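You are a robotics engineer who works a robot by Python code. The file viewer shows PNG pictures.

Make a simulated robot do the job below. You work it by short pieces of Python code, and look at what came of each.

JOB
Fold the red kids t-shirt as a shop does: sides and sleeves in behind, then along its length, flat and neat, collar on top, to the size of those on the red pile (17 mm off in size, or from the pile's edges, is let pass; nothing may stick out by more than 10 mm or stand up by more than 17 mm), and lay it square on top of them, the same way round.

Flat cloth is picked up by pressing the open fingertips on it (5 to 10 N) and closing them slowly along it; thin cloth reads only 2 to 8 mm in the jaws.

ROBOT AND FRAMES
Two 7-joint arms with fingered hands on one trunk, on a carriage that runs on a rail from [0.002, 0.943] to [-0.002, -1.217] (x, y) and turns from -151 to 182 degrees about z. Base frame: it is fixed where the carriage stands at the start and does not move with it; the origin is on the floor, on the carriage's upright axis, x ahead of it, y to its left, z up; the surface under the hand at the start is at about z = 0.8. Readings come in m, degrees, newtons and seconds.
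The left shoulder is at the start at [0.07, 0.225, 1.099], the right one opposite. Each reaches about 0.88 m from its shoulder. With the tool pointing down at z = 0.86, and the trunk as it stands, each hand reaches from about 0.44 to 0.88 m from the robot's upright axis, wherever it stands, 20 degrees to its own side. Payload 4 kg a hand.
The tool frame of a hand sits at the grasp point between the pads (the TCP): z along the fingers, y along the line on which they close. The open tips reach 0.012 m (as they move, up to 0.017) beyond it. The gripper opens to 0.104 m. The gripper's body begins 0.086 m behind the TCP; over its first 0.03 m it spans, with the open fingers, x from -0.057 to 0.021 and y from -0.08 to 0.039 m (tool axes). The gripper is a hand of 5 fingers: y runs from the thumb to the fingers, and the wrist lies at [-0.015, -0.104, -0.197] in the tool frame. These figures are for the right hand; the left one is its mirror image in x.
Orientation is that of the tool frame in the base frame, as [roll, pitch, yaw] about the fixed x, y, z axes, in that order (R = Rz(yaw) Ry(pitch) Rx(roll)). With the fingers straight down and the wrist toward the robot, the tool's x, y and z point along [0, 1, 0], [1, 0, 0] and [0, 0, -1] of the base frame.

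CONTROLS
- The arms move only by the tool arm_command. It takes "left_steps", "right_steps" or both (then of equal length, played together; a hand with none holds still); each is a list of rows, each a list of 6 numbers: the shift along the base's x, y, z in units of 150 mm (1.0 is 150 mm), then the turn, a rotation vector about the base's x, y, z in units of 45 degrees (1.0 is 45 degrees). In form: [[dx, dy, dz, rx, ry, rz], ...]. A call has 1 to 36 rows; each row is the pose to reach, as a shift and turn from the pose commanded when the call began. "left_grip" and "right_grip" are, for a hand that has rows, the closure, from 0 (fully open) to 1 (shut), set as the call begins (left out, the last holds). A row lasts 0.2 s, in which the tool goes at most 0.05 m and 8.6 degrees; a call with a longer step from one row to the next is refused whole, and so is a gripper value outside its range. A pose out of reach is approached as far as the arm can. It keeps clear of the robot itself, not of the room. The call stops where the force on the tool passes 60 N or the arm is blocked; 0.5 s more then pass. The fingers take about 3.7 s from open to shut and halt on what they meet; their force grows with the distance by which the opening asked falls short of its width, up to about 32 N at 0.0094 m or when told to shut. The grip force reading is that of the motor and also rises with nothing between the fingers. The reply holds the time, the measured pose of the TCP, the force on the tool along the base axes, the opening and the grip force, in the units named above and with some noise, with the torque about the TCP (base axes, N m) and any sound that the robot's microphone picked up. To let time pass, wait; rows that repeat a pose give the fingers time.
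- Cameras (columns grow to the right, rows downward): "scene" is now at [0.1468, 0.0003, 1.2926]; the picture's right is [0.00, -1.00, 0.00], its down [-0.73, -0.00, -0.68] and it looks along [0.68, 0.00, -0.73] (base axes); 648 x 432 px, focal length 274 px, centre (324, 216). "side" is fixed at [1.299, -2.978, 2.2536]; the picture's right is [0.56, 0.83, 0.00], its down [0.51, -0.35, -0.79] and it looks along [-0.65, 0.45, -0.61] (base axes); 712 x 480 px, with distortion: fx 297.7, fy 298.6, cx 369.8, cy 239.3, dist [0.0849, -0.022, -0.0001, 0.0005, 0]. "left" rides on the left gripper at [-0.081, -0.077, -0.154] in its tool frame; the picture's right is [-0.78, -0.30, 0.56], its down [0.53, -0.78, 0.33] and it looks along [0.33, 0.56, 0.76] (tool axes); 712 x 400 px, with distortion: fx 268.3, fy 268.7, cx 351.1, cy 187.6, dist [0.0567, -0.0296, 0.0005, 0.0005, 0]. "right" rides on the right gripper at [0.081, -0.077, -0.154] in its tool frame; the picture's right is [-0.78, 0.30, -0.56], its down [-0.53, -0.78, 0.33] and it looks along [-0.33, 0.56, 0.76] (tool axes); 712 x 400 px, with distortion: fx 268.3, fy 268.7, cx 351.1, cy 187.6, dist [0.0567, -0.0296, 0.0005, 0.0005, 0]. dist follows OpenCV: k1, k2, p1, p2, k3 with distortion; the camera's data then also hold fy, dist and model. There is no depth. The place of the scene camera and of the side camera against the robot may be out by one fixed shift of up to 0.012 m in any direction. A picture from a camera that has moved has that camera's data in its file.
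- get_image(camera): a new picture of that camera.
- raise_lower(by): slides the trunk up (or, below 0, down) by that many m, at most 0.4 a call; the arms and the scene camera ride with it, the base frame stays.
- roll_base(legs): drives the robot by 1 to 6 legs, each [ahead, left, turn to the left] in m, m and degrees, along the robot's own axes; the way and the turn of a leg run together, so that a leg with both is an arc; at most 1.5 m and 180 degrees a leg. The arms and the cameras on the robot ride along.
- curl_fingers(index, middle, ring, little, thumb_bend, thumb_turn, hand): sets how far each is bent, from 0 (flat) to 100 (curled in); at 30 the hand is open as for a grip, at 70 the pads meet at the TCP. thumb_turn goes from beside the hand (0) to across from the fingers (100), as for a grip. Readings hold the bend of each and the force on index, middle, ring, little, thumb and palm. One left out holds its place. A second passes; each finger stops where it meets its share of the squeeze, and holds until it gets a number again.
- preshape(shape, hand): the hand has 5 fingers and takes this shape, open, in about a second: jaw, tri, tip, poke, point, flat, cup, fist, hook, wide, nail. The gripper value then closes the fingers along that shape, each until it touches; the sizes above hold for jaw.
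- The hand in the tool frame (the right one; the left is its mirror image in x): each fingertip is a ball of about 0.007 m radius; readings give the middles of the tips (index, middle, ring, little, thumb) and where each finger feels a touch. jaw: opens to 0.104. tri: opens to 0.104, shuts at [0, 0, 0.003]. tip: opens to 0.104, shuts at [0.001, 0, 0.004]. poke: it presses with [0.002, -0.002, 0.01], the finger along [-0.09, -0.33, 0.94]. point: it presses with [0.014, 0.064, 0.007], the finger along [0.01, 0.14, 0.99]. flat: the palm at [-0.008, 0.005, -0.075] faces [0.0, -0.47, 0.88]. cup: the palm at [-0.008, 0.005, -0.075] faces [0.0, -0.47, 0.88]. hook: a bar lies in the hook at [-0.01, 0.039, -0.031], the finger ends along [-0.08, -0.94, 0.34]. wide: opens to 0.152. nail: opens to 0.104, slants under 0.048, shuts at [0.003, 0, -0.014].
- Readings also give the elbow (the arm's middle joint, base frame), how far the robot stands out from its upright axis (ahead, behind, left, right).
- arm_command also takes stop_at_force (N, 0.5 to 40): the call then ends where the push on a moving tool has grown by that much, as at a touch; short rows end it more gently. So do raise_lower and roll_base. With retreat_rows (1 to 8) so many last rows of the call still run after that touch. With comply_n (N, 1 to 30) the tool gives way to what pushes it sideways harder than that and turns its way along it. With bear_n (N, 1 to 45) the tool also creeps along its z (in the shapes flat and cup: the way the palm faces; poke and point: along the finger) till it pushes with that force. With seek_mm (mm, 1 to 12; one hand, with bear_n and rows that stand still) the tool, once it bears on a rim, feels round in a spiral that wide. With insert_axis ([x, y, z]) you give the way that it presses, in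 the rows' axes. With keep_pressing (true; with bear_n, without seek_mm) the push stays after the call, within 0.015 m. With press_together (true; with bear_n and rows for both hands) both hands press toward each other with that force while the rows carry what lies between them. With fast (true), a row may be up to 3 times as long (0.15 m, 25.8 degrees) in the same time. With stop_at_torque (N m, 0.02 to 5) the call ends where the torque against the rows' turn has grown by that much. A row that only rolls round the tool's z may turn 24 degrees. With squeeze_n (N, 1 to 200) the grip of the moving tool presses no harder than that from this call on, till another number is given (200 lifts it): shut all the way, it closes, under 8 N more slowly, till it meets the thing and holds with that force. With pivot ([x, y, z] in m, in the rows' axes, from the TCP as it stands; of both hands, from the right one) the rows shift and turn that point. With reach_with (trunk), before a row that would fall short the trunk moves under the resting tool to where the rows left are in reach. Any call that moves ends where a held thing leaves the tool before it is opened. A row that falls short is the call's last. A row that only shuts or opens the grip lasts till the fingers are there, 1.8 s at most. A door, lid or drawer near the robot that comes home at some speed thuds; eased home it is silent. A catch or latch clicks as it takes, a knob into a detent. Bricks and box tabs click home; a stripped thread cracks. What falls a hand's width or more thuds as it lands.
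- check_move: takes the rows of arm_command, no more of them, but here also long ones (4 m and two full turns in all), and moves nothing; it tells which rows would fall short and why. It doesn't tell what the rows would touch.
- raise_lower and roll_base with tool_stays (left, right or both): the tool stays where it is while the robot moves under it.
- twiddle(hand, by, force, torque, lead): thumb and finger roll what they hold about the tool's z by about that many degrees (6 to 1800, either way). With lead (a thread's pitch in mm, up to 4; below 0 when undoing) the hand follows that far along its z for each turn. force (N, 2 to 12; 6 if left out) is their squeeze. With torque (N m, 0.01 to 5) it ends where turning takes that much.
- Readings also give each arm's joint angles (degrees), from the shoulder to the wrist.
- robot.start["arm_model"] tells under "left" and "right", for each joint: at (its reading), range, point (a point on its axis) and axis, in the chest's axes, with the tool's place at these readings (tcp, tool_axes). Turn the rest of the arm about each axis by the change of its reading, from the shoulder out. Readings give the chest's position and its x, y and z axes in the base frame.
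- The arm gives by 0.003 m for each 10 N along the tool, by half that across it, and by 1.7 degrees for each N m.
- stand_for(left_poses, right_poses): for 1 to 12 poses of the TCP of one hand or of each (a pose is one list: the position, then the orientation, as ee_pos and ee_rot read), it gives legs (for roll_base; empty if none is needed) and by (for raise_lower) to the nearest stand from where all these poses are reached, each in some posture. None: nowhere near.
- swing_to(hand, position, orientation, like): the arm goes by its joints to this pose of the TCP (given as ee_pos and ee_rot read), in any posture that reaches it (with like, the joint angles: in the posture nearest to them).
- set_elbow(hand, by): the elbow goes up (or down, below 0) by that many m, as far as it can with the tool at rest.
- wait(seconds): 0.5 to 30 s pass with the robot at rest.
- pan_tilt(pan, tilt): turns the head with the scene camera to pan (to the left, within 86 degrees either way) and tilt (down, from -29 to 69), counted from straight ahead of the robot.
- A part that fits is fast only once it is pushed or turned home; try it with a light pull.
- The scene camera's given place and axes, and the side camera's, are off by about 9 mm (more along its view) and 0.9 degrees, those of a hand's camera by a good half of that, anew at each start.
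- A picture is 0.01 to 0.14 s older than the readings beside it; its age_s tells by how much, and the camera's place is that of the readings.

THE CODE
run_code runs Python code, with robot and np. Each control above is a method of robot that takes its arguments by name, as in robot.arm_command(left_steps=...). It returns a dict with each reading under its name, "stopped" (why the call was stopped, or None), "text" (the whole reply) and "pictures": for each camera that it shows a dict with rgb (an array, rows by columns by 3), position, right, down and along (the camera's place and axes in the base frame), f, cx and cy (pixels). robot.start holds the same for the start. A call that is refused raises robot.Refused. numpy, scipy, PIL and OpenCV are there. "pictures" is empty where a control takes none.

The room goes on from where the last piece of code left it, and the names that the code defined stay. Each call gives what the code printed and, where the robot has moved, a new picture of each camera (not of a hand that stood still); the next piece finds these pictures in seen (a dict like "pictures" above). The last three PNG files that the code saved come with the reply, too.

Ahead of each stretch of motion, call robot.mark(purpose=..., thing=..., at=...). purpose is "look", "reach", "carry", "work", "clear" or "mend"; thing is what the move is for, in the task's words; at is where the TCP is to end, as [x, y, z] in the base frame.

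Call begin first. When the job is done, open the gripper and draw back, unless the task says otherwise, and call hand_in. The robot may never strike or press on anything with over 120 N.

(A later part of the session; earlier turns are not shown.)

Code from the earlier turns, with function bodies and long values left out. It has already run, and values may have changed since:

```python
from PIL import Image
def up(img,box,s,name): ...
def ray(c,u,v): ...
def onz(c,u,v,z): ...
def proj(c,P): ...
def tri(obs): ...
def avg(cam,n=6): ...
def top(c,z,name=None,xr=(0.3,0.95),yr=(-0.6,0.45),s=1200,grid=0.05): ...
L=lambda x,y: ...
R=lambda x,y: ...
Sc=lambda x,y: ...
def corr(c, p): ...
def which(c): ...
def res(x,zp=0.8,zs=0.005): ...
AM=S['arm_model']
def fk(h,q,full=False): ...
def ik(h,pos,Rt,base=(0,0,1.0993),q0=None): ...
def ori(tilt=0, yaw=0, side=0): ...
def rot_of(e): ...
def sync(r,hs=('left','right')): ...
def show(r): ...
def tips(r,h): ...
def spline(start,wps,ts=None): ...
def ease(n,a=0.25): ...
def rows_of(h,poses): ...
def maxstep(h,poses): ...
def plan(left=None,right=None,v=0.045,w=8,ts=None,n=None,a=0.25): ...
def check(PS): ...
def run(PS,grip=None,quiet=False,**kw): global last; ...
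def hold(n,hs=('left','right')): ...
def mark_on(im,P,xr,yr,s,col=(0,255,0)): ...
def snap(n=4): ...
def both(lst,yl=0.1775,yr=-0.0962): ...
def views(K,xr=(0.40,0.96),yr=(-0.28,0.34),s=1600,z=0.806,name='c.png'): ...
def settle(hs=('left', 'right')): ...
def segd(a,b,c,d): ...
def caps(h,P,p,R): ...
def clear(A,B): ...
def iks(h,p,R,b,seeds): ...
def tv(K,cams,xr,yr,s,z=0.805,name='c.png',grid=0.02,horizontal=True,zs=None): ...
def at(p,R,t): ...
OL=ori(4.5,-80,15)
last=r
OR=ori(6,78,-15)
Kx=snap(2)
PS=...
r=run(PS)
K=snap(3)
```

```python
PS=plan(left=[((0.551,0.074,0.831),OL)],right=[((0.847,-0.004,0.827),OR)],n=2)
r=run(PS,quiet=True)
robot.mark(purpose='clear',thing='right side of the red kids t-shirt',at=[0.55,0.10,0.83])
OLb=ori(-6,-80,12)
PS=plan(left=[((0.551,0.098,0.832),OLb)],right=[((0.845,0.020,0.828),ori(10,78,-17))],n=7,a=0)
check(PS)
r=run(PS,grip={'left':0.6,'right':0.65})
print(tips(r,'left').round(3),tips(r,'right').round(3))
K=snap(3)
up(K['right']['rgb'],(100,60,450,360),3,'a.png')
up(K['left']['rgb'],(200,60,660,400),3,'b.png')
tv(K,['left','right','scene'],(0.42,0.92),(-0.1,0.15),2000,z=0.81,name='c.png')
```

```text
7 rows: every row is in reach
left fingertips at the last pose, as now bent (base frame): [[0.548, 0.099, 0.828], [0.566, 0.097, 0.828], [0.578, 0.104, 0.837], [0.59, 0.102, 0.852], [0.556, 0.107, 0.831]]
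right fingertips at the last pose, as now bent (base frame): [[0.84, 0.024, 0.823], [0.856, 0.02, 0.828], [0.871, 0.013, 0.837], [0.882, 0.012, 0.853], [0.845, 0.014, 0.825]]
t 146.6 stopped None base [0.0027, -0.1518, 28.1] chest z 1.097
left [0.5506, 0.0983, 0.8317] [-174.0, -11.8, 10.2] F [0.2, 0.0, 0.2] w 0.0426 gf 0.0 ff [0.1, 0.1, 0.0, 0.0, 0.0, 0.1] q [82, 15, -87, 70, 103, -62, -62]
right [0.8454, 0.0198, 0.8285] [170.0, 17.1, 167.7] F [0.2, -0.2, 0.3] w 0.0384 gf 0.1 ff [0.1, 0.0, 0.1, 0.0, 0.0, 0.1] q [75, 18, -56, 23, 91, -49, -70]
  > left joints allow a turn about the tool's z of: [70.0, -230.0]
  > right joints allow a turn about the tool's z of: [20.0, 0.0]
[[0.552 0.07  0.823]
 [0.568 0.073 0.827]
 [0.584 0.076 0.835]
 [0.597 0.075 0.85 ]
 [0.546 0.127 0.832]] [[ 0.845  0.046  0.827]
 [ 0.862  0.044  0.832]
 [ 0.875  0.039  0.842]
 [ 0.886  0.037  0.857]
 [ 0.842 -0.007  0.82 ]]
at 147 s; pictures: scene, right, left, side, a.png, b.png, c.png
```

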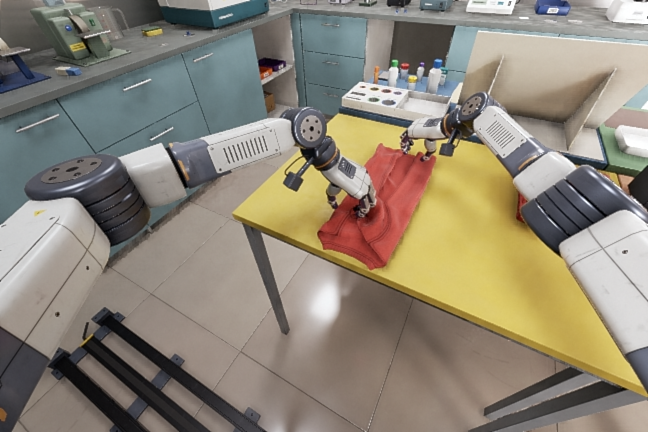

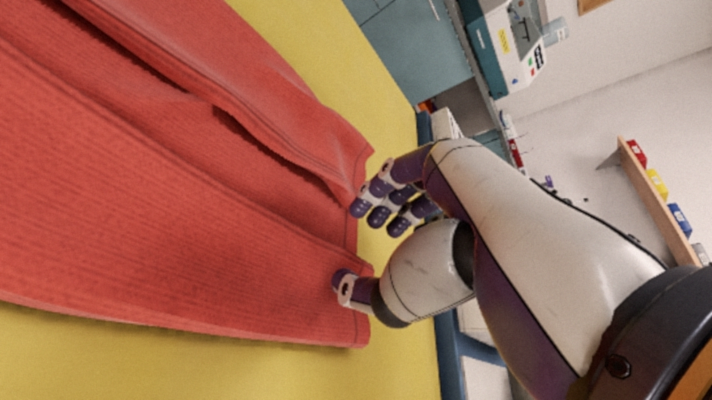

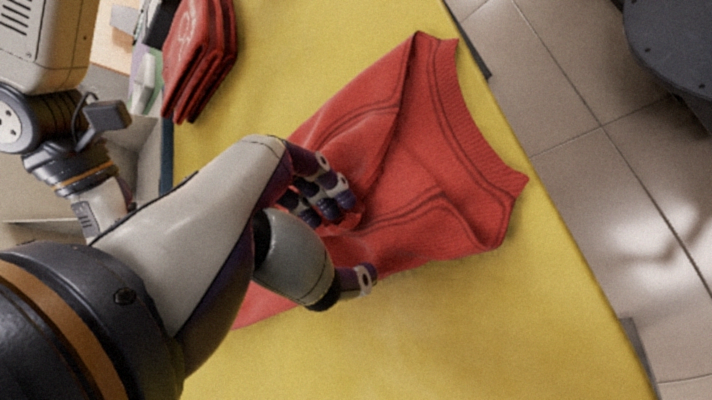

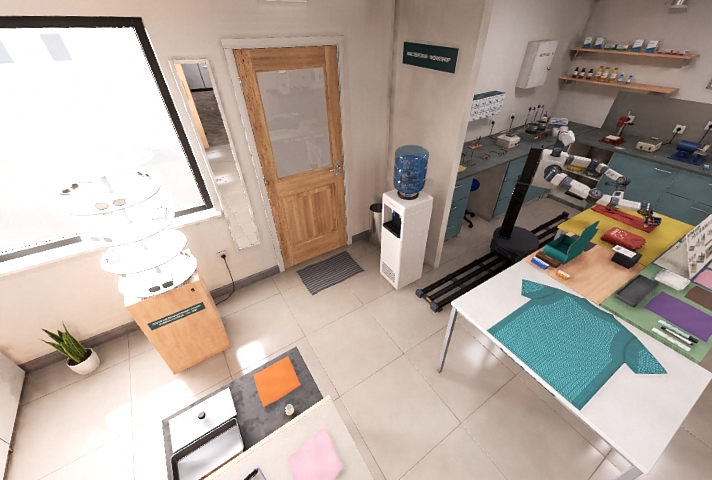

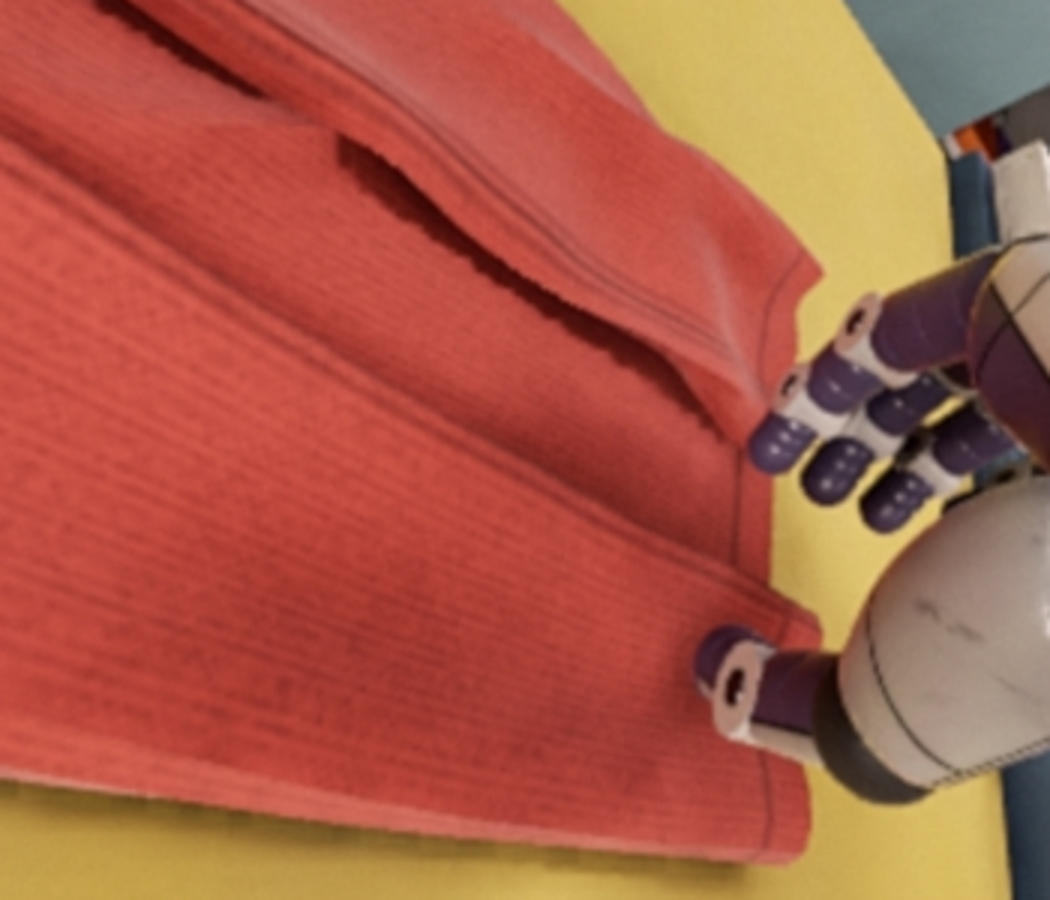

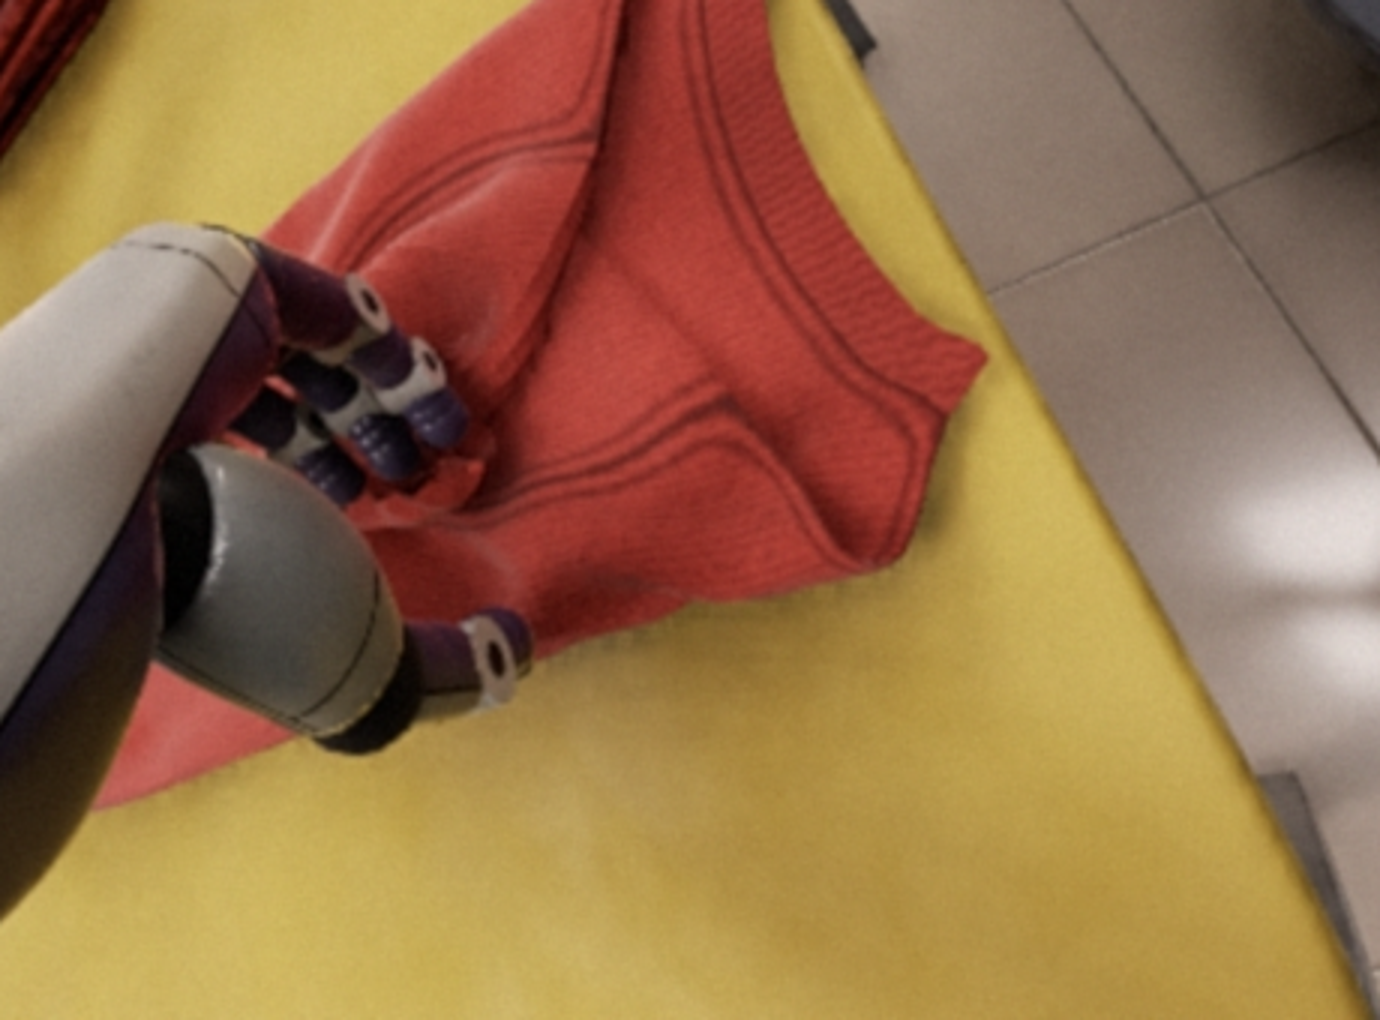

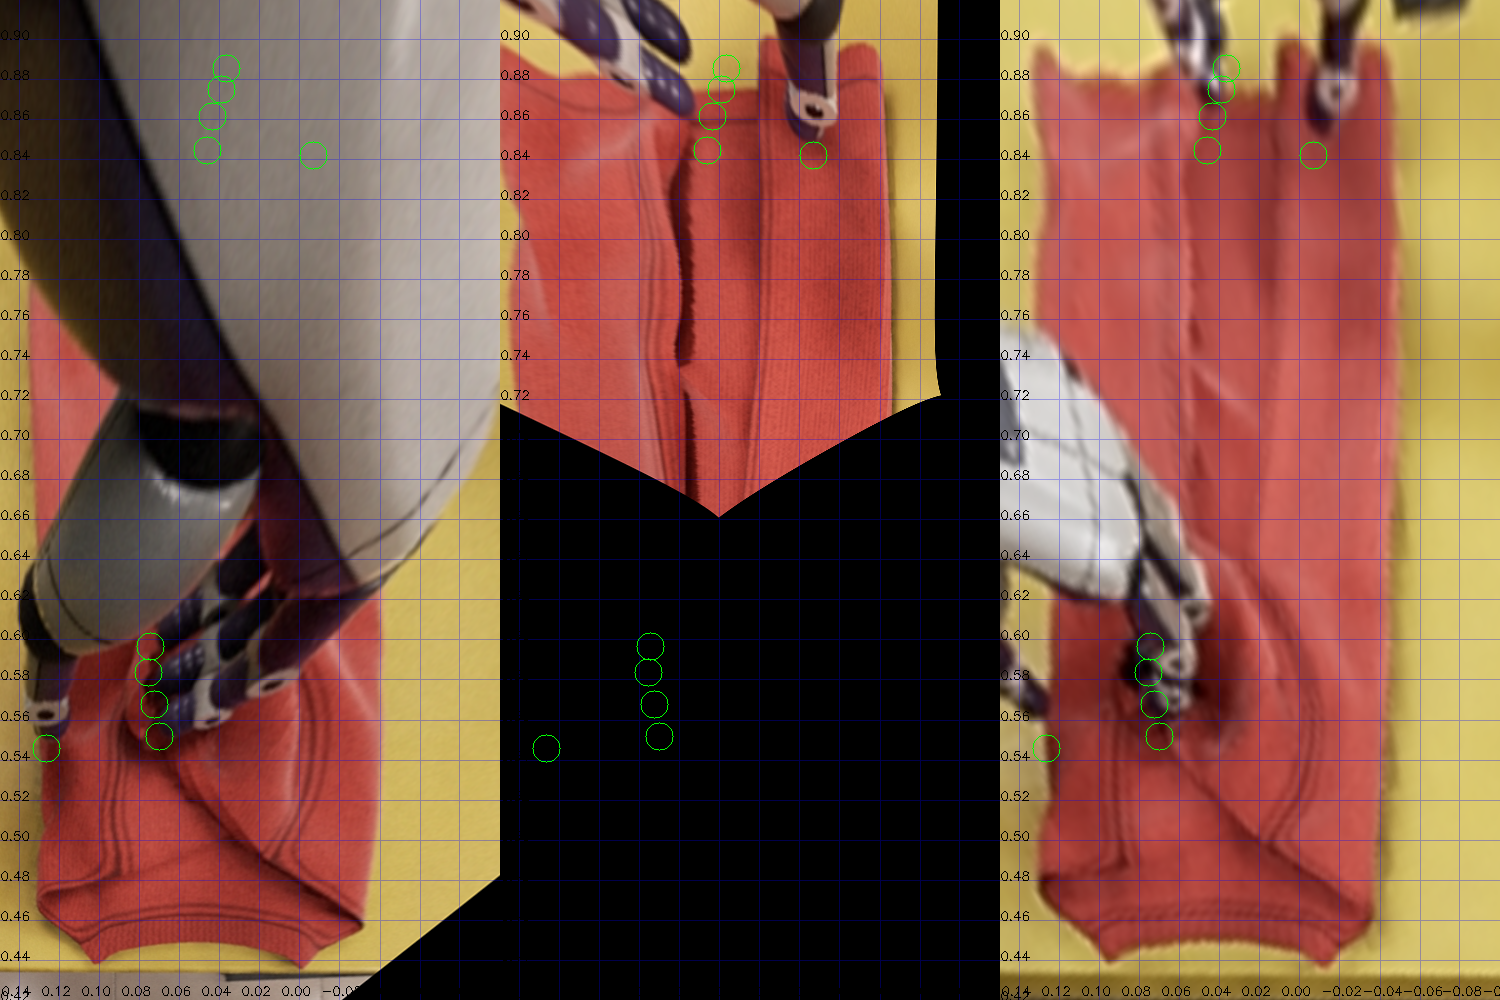

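```python
robot.mark(purpose='work',thing='brush the right cuff of the red kids t-shirt flat',at=[0.546,0.135,0.83])
OLc=ori(-10,-80,9)
PS=plan(left=[((0.549,0.112,0.831),OLc),((0.545,0.137,0.831),OLc),((0.545,0.16,0.86),OLc),((0.55,0.22,0.92),ori(-3,-60,5))],
        right=[((0.843,0.02,0.84),ori(10,78,-17)),((0.84,0.015,0.865),ori(10,74,-15)),((0.835,0.0,0.89),ori(12,66,-12)),((0.83,-0.03,0.92),ori(14,55,-8))],ts=[0,0.2,0.45,0.68,1],n=13,a=0.12)
print([maxstep(h,PS[h]) for h in PS]);check(PS)
r=run(PS)
K=snap(3)
up(K['left']['rgb'],(260,0,660,300),3,'b.png')
tv(K,['left','right','scene'],(0.42,0.92),(-0.1,0.15),2000,z=0.81,name='c.png')
```

```text
[(np.float64(0.025188895363739423), np.float64(7.729553929496652)), (np.float64(0.011523656167199489), np.float64(3.3690290250596844))]
13 rows: every row is in reach
left fingertips at the last pose, as now bent (base frame): [[0.559, 0.194, 0.914], [0.574, 0.202, 0.915], [0.588, 0.21, 0.921], [0.602, 0.215, 0.934], [0.536, 0.246, 0.918]]
right fingertips at the last pose, as now bent (base frame): [[0.84, -0.006, 0.922], [0.854, -0.015, 0.925], [0.867, -0.025, 0.931], [0.877, -0.034, 0.946], [0.817, -0.052, 0.911]]
t 149.9 stopped None base [0.0027, -0.1518, 28.1] chest z 1.0965
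left [0.5502, 0.2206, 0.9203] [-176.9, -4.9, 29.9] F [0.0, -0.1, -0.3] w 0.0426 gf 0.1 ff [0.1, 0.1, 0.0, 0.0, 0.1, 0.0] q [89, 23, -82, 61, 110, -71, -55]
right [0.8299, -0.0308, 0.9208] [166.2, 8.2, 144.9] F [0.3, 0.0, 0.4] w 0.0384 gf 0.0 ff [0.0, 0.0, 0.0, 0.1, 0.0, 0.0] q [77, 38, -65, 59, 76, -48, -14]
  > left joints allow a turn about the tool's z of: [40.0, -200.0]
  > right joints allow a turn about the tool's z of: [120.0, -40.0]
at 150 s; pictures: scene, right, left, side, b.png, c.png
```

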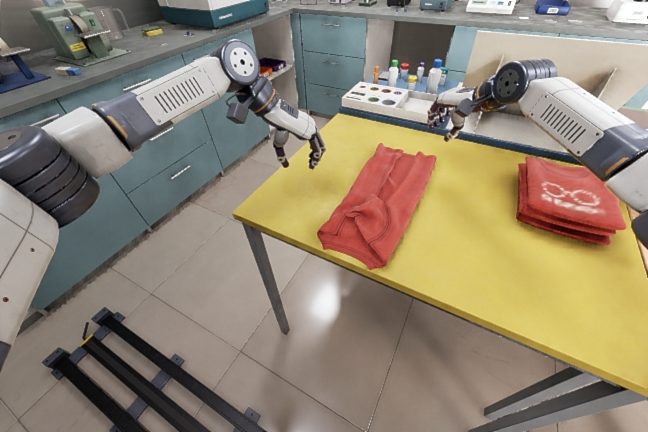

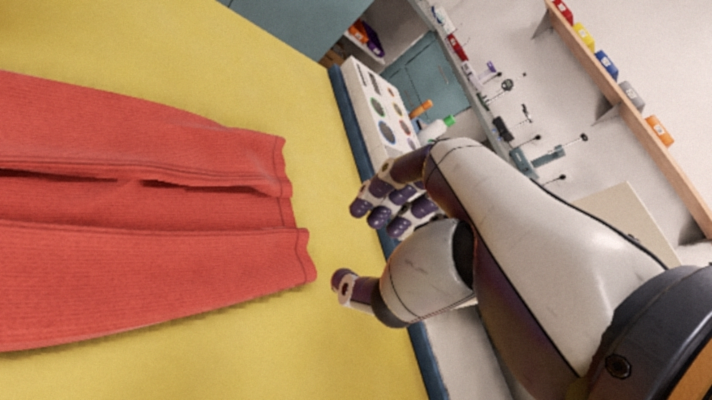

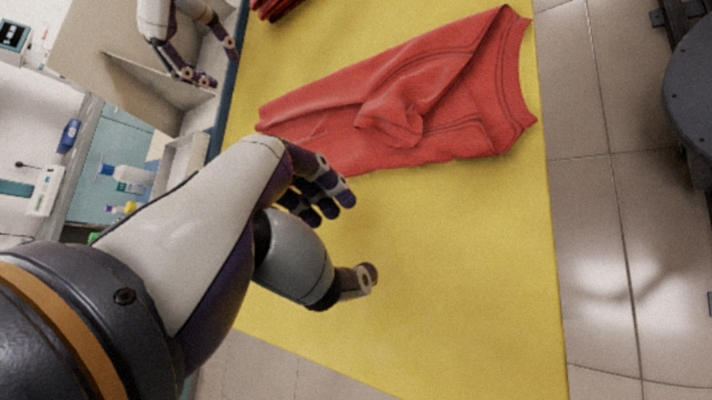

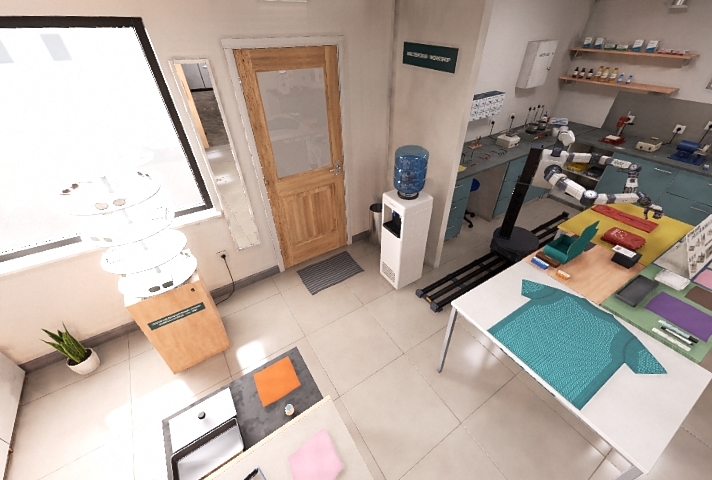

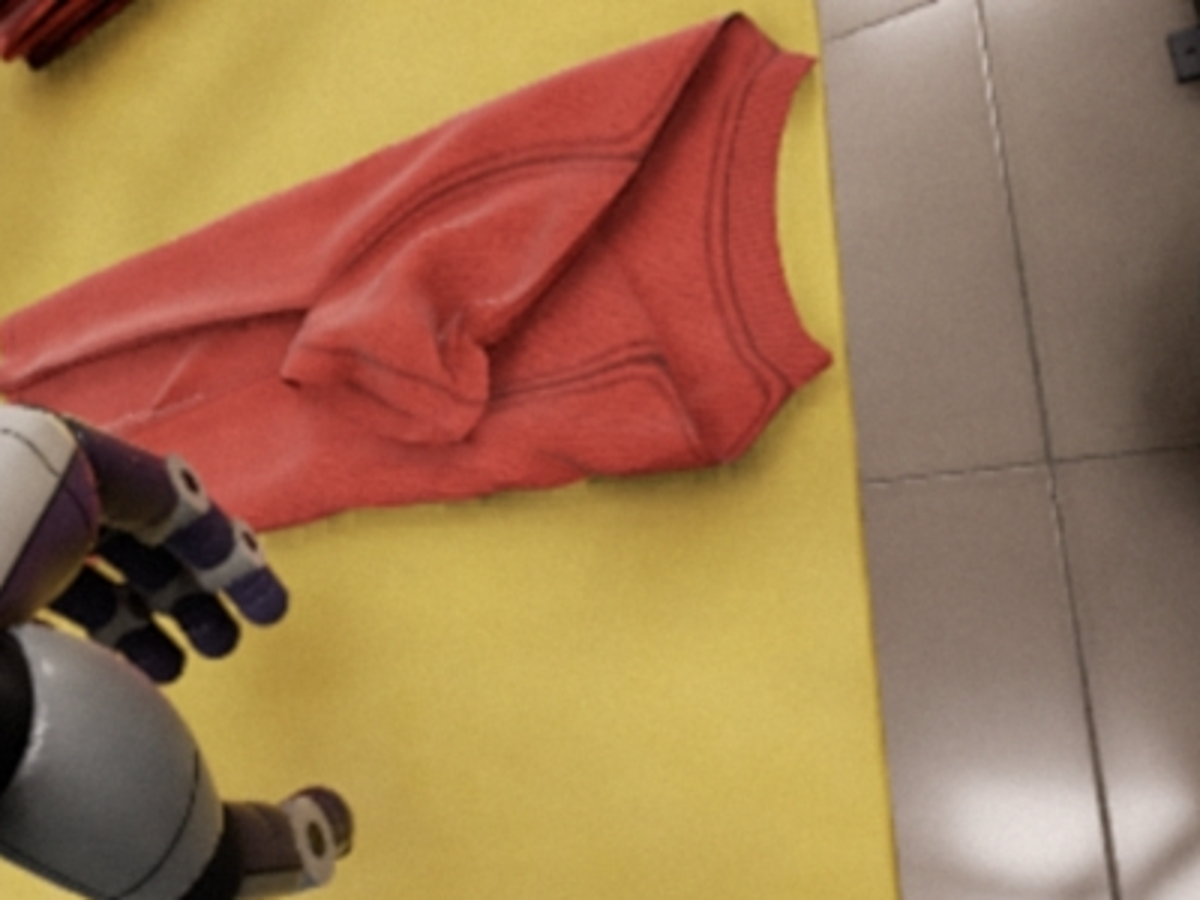

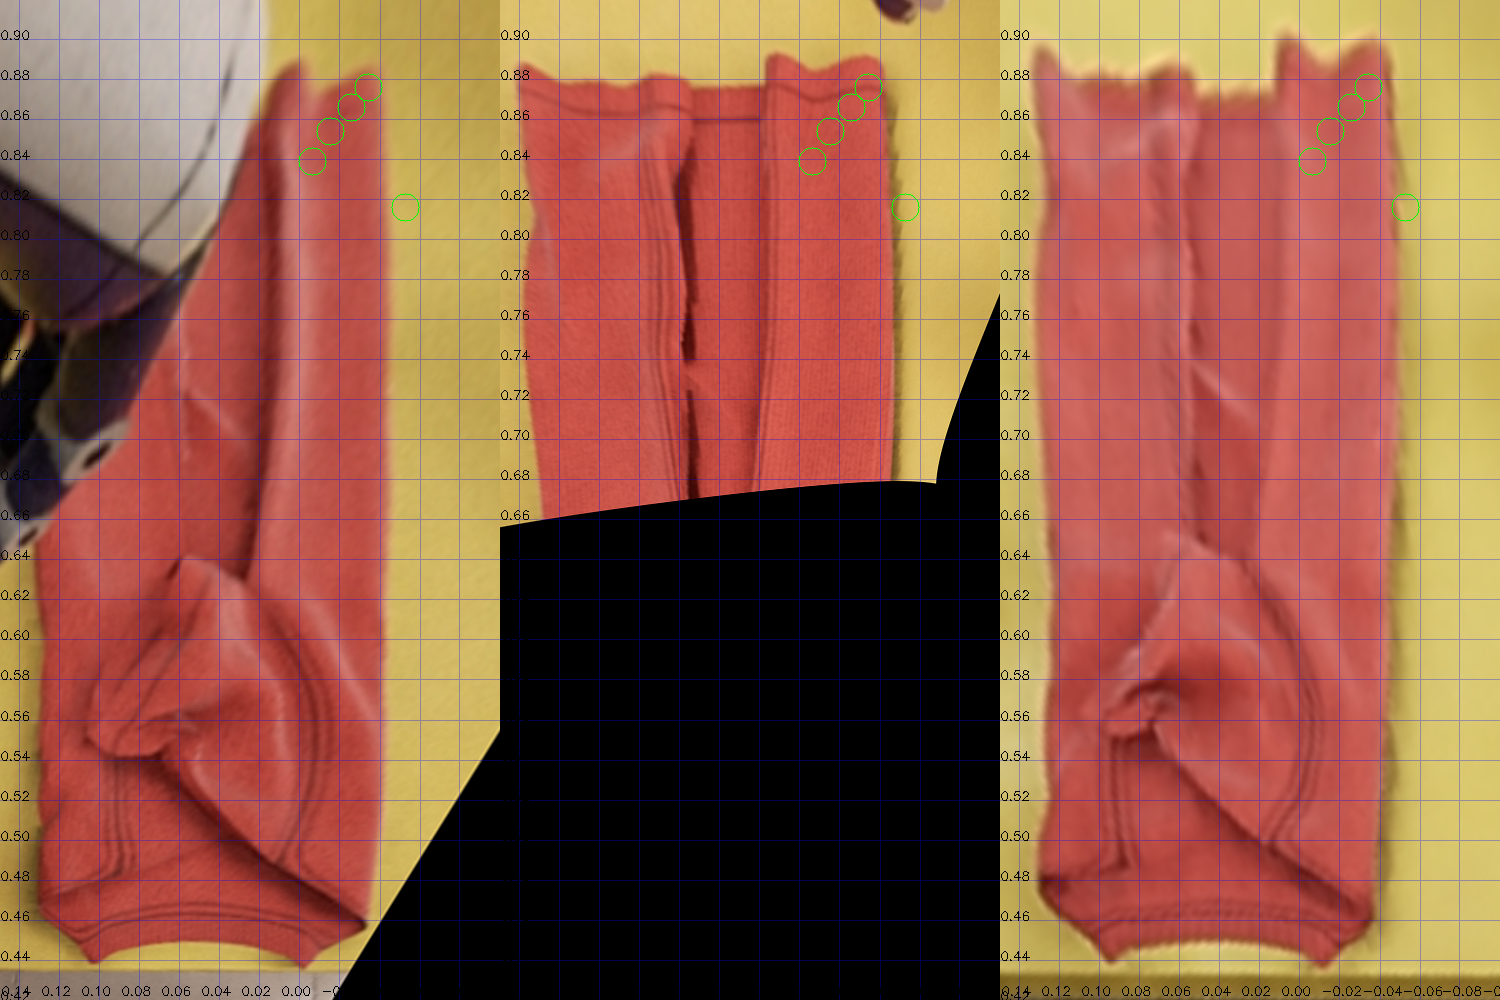

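```python
for cz in (1.099,1.02):
  for yaw,side in ((20,0),(24,-4),(28,-8)):
    res_=[]
    for x in (0.80,0.81,0.82,0.83,0.84):
        q,e,P=ik('right',(x,-0.066,0.813),ori(0,yaw,side),(0,0,cz),[80,15,-85,35,60,-50,20]);res_.append((x,round(e),int(q[3])))
    lat=ori(0,yaw,side).apply([0.081,-0.077,-0.154])[1]
    print(cz,yaw,side,round(lat,3),res_)
for t,yw in ((0,20),(20,20),(35,20),(45,25)):
    for cz in (1.099,1.02):
        q,e,P=ik('right',(0.44,-0.066,0.84),ori(t,yw,0),(0,0,cz),[70,45,-80,130,45,-70,50]);print(t,yw,cz,q.round(),round(e),P[3].round(2),P[5].round(2))
```

```text
1.099 20 0 0.05 [(0.8, 0, 25), (0.81, 1, 6), (0.82, 9, 6), (0.83, 18, 6), (0.84, 26, 6)]
1.099 24 -4 0.052 [(0.8, 0, 26), (0.81, 0, 7), (0.82, 8, 6), (0.83, 17, 6), (0.84, 25, 6)]
1.099 28 -8 0.054 [(0.8, 0, 28), (0.81, 0, 15), (0.82, 7, 6), (0.83, 15, 6), (0.84, 23, 6)]
1.02 20 0 0.05 [(0.8, 0, 31), (0.81, 0, 20), (0.82, 4, 6), (0.83, 12, 6), (0.84, 21, 6)]
1.02 24 -4 0.052 [(0.8, 0, 31), (0.81, 0, 22), (0.82, 3, 6), (0.83, 12, 6), (0.84, 20, 6)]
1.02 28 -8 0.054 [(0.8, 0, 33), (0.81, 0, 24), (0.82, 2, 6), (0.83, 10, 6), (0.84, 18, 6)]
0 20 1.099 [ 68.  41. -80. 132.  40. -84.  68.] 0 [ 0.32 -0.43  1.  ] [ 0.35 -0.12  1.04]
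0 20 1.02 [ 78.  40. -74. 133.  54. -89.  68.] 0 [ 0.34 -0.43  0.97] [ 0.35 -0.12  1.04]
20 20 1.099 [ 55.  46. -81. 141.   8. -78.  73.] 0 [ 0.28 -0.46  0.96] [ 0.29 -0.14  0.99]
20 20 1.02 [ 136.   20. -144.  141.   22.  -55.  133.] 18 [ 0.31 -0.33  1.24] [ 0.31 -0.13  0.99]
35 20 1.099 [  81.   42. -123.  141.  -19.  -81.  106.] 1 [ 0.33 -0.44  1.05] [ 0.26 -0.15  0.94]
35 20 1.02 [ 121.   22. -144.  141.    0.  -77.  136.] 40 [ 0.35 -0.34  1.17] [ 0.29 -0.13  0.93]
45 25 1.099 [ 39.  53. -85. 138. -39. -59.  87.] 0 [ 0.21 -0.49  0.93] [ 0.25 -0.17  0.91]
45 25 1.02 [ 106.   34. -144.  141.  -27.  -82.  128.] 35 [ 0.35 -0.4   1.09] [ 0.28 -0.17  0.88]
at 150 s; pictures: none, as the robot has not moved
```

```python
import inspect
show(last)
```

```text
t 149.9 stopped None base [0.0027, -0.1518, 28.1] chest z 1.0965
left [0.5502, 0.2206, 0.9203] [-176.9, -4.9, 29.9] F [0.0, -0.1, -0.3] w 0.0426 gf 0.1 ff [0.1, 0.1, 0.0, 0.0, 0.1, 0.0] q [89, 23, -82, 61, 110, -71, -55]
right [0.8299, -0.0308, 0.9208] [166.2, 8.2, 144.9] F [0.3, 0.0, 0.4] w 0.0384 gf 0.0 ff [0.0, 0.0, 0.0, 0.1, 0.0, 0.0] q [77, 38, -65, 59, 76, -48, -14]
  > left joints allow a turn about the tool's z of: [40.0, -200.0]
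  > right joints allow a turn about the tool's z of: [120.0, -40.0]
at 150 s; pictures: none, as the robot has not moved
```

```python
K=snap(4)
Image.fromarray(K['scene']['rgb']).resize((1296,864),Image.BICUBIC).save('a.png')
tv(K,['scene','left'],(0.40,0.94),(-0.10,0.20),2000,z=0.81,name='b.png')
Image.fromarray(np.vstack([K['left']['rgb'],K['right']['rgb']])).save('c.png')
```

```text
at 150 s; pictures: a.png, b.png, c.png
```

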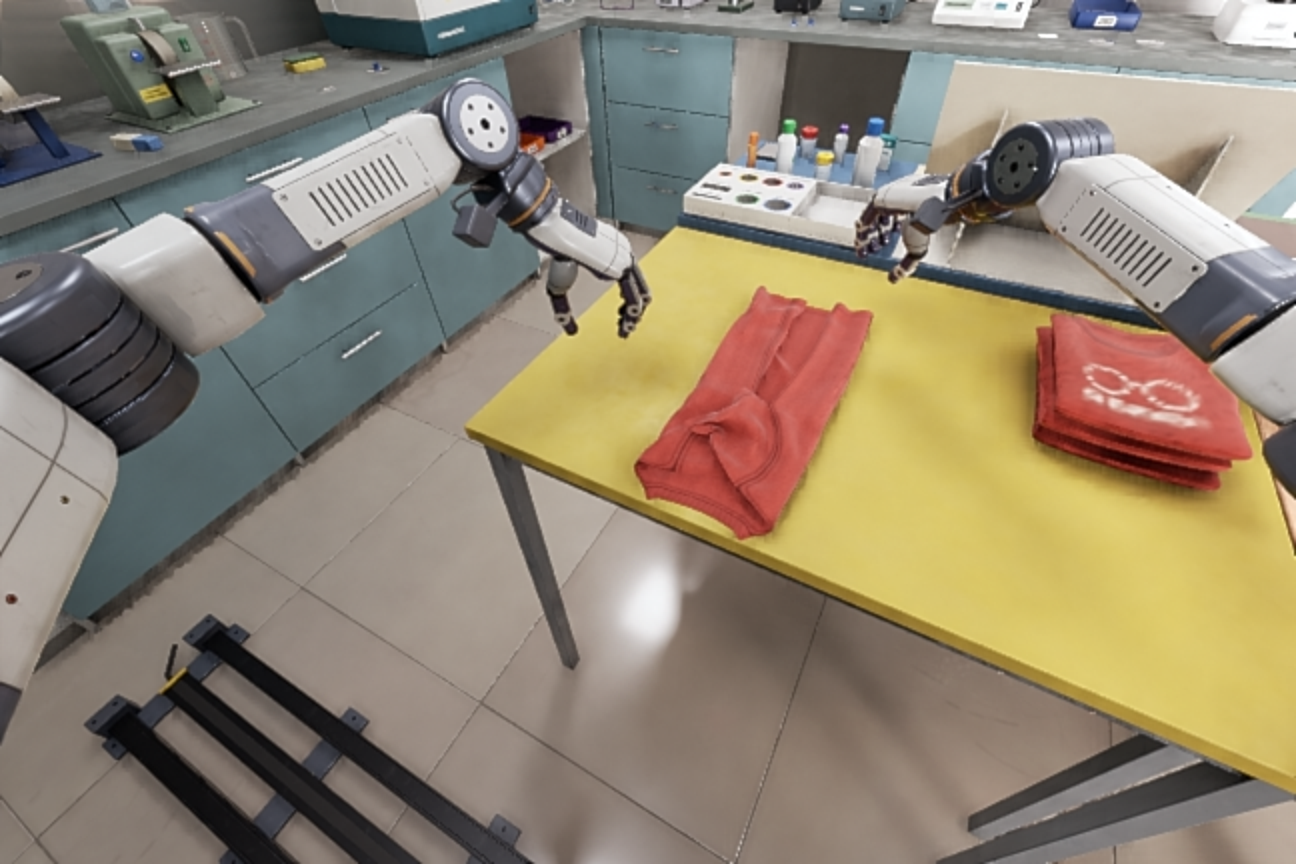

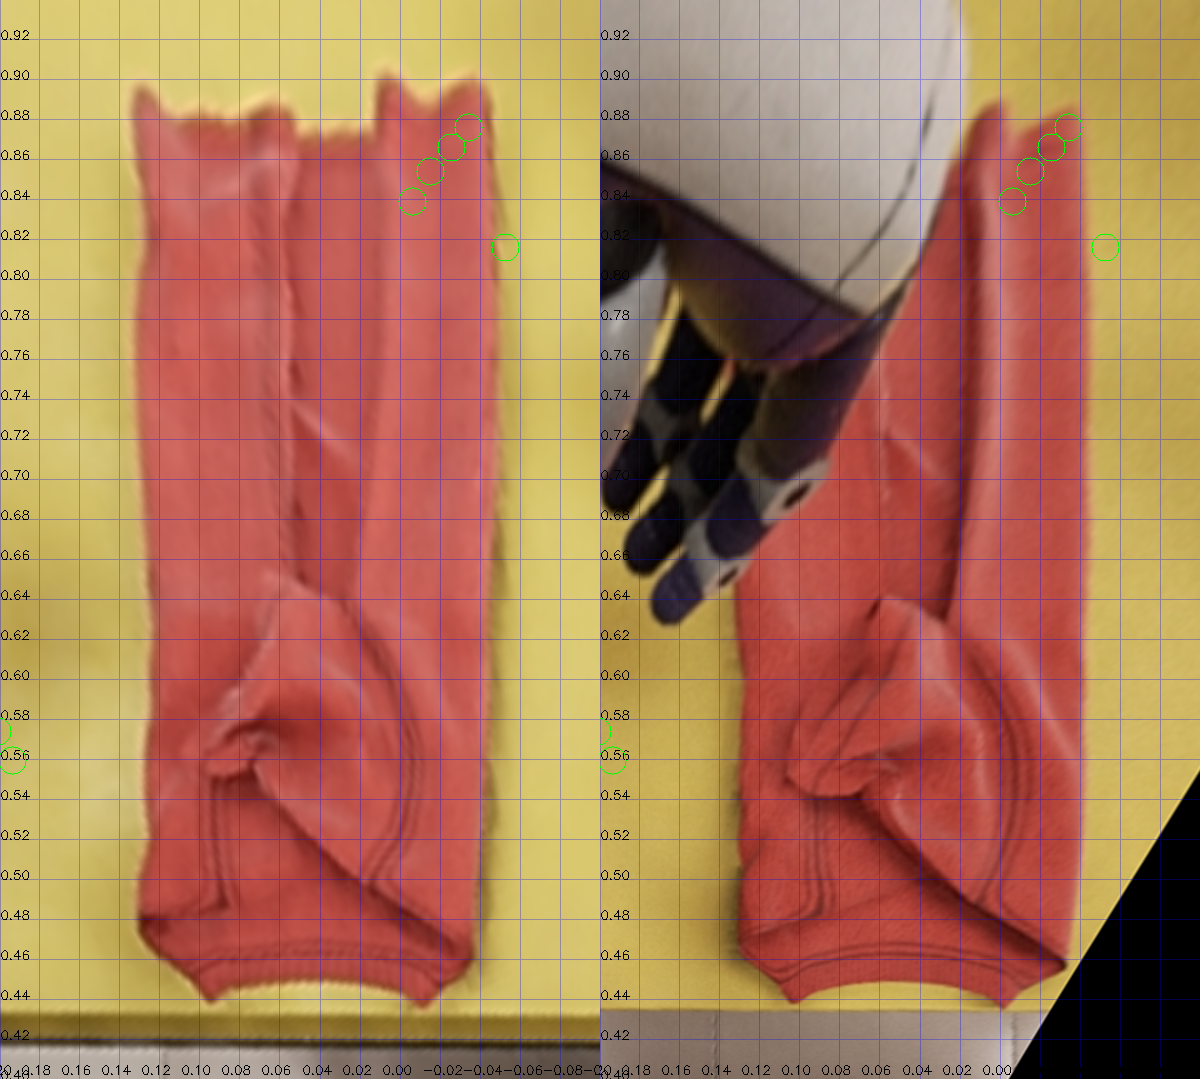

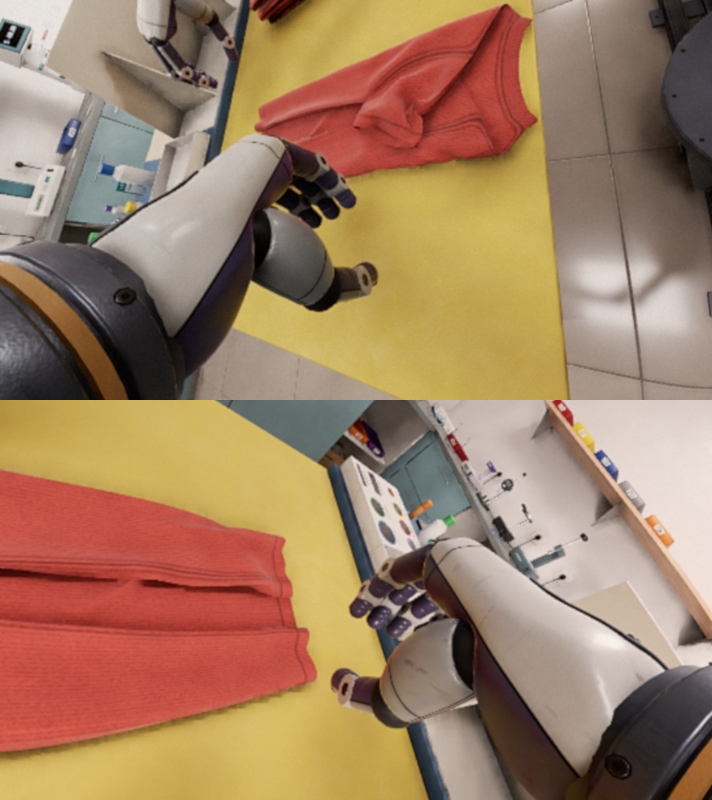

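```python
up(K['left']['rgb'],(330,0,560,190),5,'a.png')
up(K['scene']['rgb'],(300,135,450,280),7,'b.png')
up(K['scene']['rgb'],(500,140,648,260),7,'c.png')
```

```text
at 150 s; pictures: a.png, b.png, c.png
```

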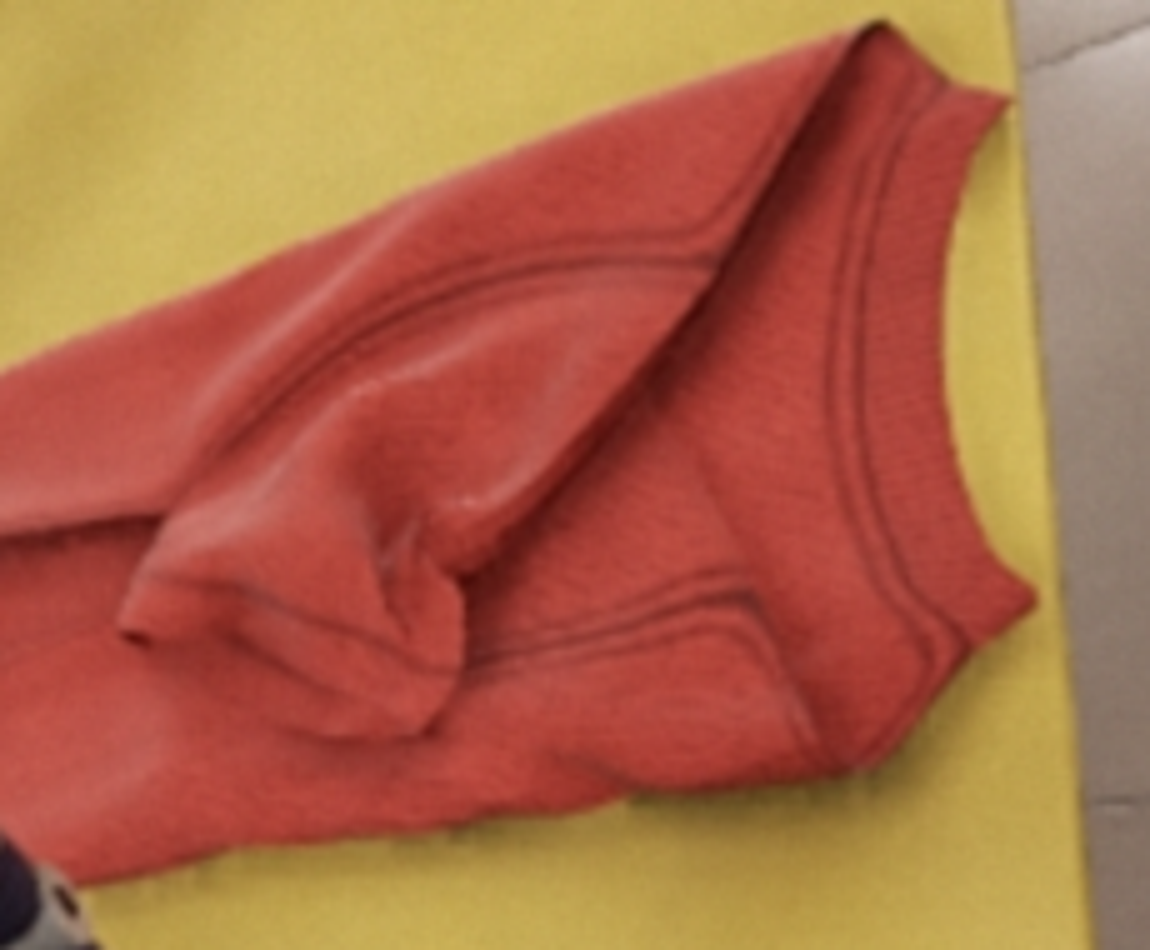

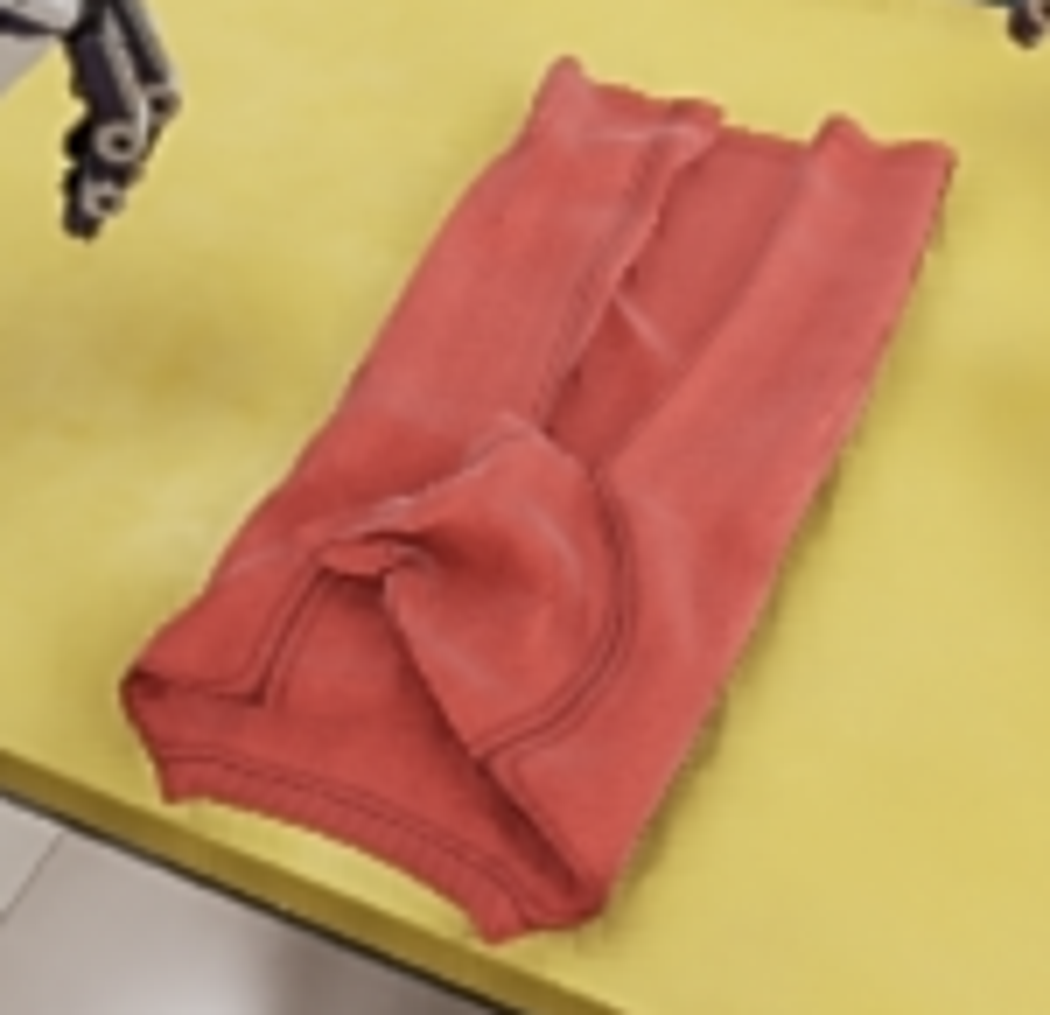

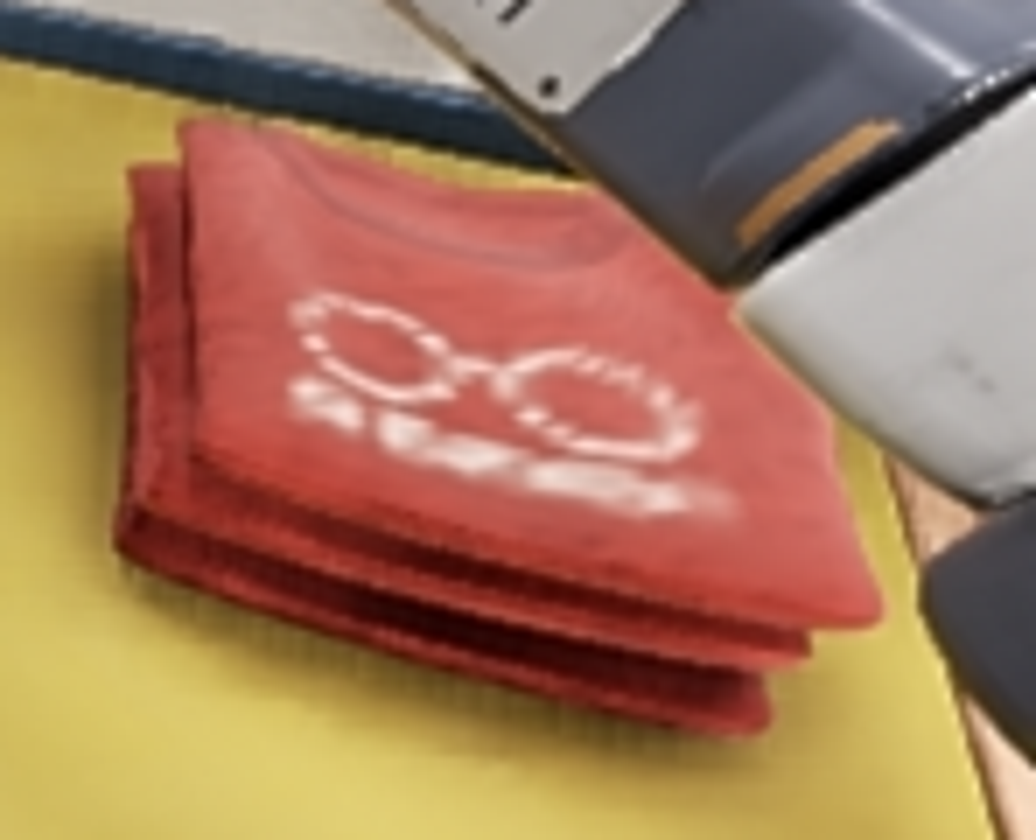

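```python
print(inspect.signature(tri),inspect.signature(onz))
L=lambda u,v:(330+u/5-.5,v/5-.5); S=lambda u,v:(300+u/7-.5,135+v/7-.5)
pts={'tip':(L(425,735),S(315,555)),'kink':(L(462,575),S(385,578)),'cuff low':(L(125,635),S(500,412)),'armhole':(L(715,268),S(482,757)),'Rcorner':(L(880,20),S(600,910)),'Rneck':(L(1012,100),S(495,942)),'Lneck':(L(1037,600),S(170,800)),'Lcorner':(L(850,768),S(125,685)),'Larm':(L(750,595),S(262,700)),'armpit':(L(165,515),S(600,475))}
for k,(a,b) in pts.items():
    try: print(k,np.round(tri(K['left'],a,K['scene'],b)[0],4),tri(K['left'],a,K['scene'],b)[1])
    except Exception as e: print(k,'err',e); break
print(AM['left']['range'],AM['right']['range'])
qR=last['right_joint angles'];qL=last['left_joint angles']
yc=0.045
for name,x,z,tl,yw,cz in [('pinch',0.47,0.813,0,30,1.097),('back',0.42,0.90,10,30,1.097),('back',0.40,0.88,0,30,1.097),('back',0.42,0.90,20,30,1.097),('top',0.55,0.94,0,30,1.097),('lay',0.76,0.83,0,30,1.097),('lay',0.76,0.83,-10,30,1.097),('lay',0.73,0.83,-20,30,1.097),('lay',0.80,0.83,0,28,1.097),
  ('fold',0.58,0.815,30,25,1.097),('fold',0.58,0.815,45,25,1.097),('far',0.90,1.05,60,18,1.097),('far',0.92,1.05,60,18,1.097),('far',0.93,1.05,60,15,1.06),('far',0.91,1.05,45,20,1.097),('pile',0.72,0.875,45,20,1.097),('pile',0.72,0.875,60,20,1.097)]:
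    q,e,P=ik('right',(x,yc-0.062,z),ori(tl,yw,0),(yc,0,cz),qR)
    print(name,x,z,tl,yw,np.round(q).astype(int).tolist(),round(e,1),'elbow',np.round(P[3],2))
```

```text
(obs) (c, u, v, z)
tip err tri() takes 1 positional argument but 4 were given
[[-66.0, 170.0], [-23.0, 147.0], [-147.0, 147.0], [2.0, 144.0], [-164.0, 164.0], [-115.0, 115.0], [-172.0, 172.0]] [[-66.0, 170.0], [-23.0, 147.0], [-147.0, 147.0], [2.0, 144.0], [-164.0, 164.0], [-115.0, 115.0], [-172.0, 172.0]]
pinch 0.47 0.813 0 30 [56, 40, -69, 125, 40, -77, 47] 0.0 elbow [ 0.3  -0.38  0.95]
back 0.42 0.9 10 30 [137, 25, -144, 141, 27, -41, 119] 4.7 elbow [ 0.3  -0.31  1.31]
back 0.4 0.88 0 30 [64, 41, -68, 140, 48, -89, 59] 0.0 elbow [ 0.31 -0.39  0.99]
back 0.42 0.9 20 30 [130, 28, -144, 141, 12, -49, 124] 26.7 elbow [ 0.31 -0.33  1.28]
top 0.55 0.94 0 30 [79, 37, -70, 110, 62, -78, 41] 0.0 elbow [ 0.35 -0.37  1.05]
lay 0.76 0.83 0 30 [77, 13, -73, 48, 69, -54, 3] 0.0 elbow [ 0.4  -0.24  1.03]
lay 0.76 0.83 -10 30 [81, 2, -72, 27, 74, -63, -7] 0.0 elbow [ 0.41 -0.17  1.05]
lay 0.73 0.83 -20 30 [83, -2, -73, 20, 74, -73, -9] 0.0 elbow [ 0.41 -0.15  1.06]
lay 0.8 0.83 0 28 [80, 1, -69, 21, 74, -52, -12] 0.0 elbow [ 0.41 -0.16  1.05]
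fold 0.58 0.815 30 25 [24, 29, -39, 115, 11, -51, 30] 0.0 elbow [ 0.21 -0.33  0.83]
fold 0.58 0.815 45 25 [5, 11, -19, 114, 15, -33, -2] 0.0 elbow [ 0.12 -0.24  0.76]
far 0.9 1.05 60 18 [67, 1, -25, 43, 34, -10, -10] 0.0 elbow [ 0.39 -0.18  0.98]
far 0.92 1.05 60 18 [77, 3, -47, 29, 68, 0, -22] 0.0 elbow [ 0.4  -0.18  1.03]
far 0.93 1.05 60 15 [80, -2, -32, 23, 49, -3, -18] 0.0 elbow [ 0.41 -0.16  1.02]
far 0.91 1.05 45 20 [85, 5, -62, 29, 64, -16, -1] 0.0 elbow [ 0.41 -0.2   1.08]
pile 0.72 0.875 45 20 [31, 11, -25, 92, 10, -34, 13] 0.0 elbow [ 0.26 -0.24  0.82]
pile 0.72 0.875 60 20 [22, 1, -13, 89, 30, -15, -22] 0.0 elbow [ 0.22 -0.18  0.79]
at 150 s; pictures: none, as the robot has not moved
```

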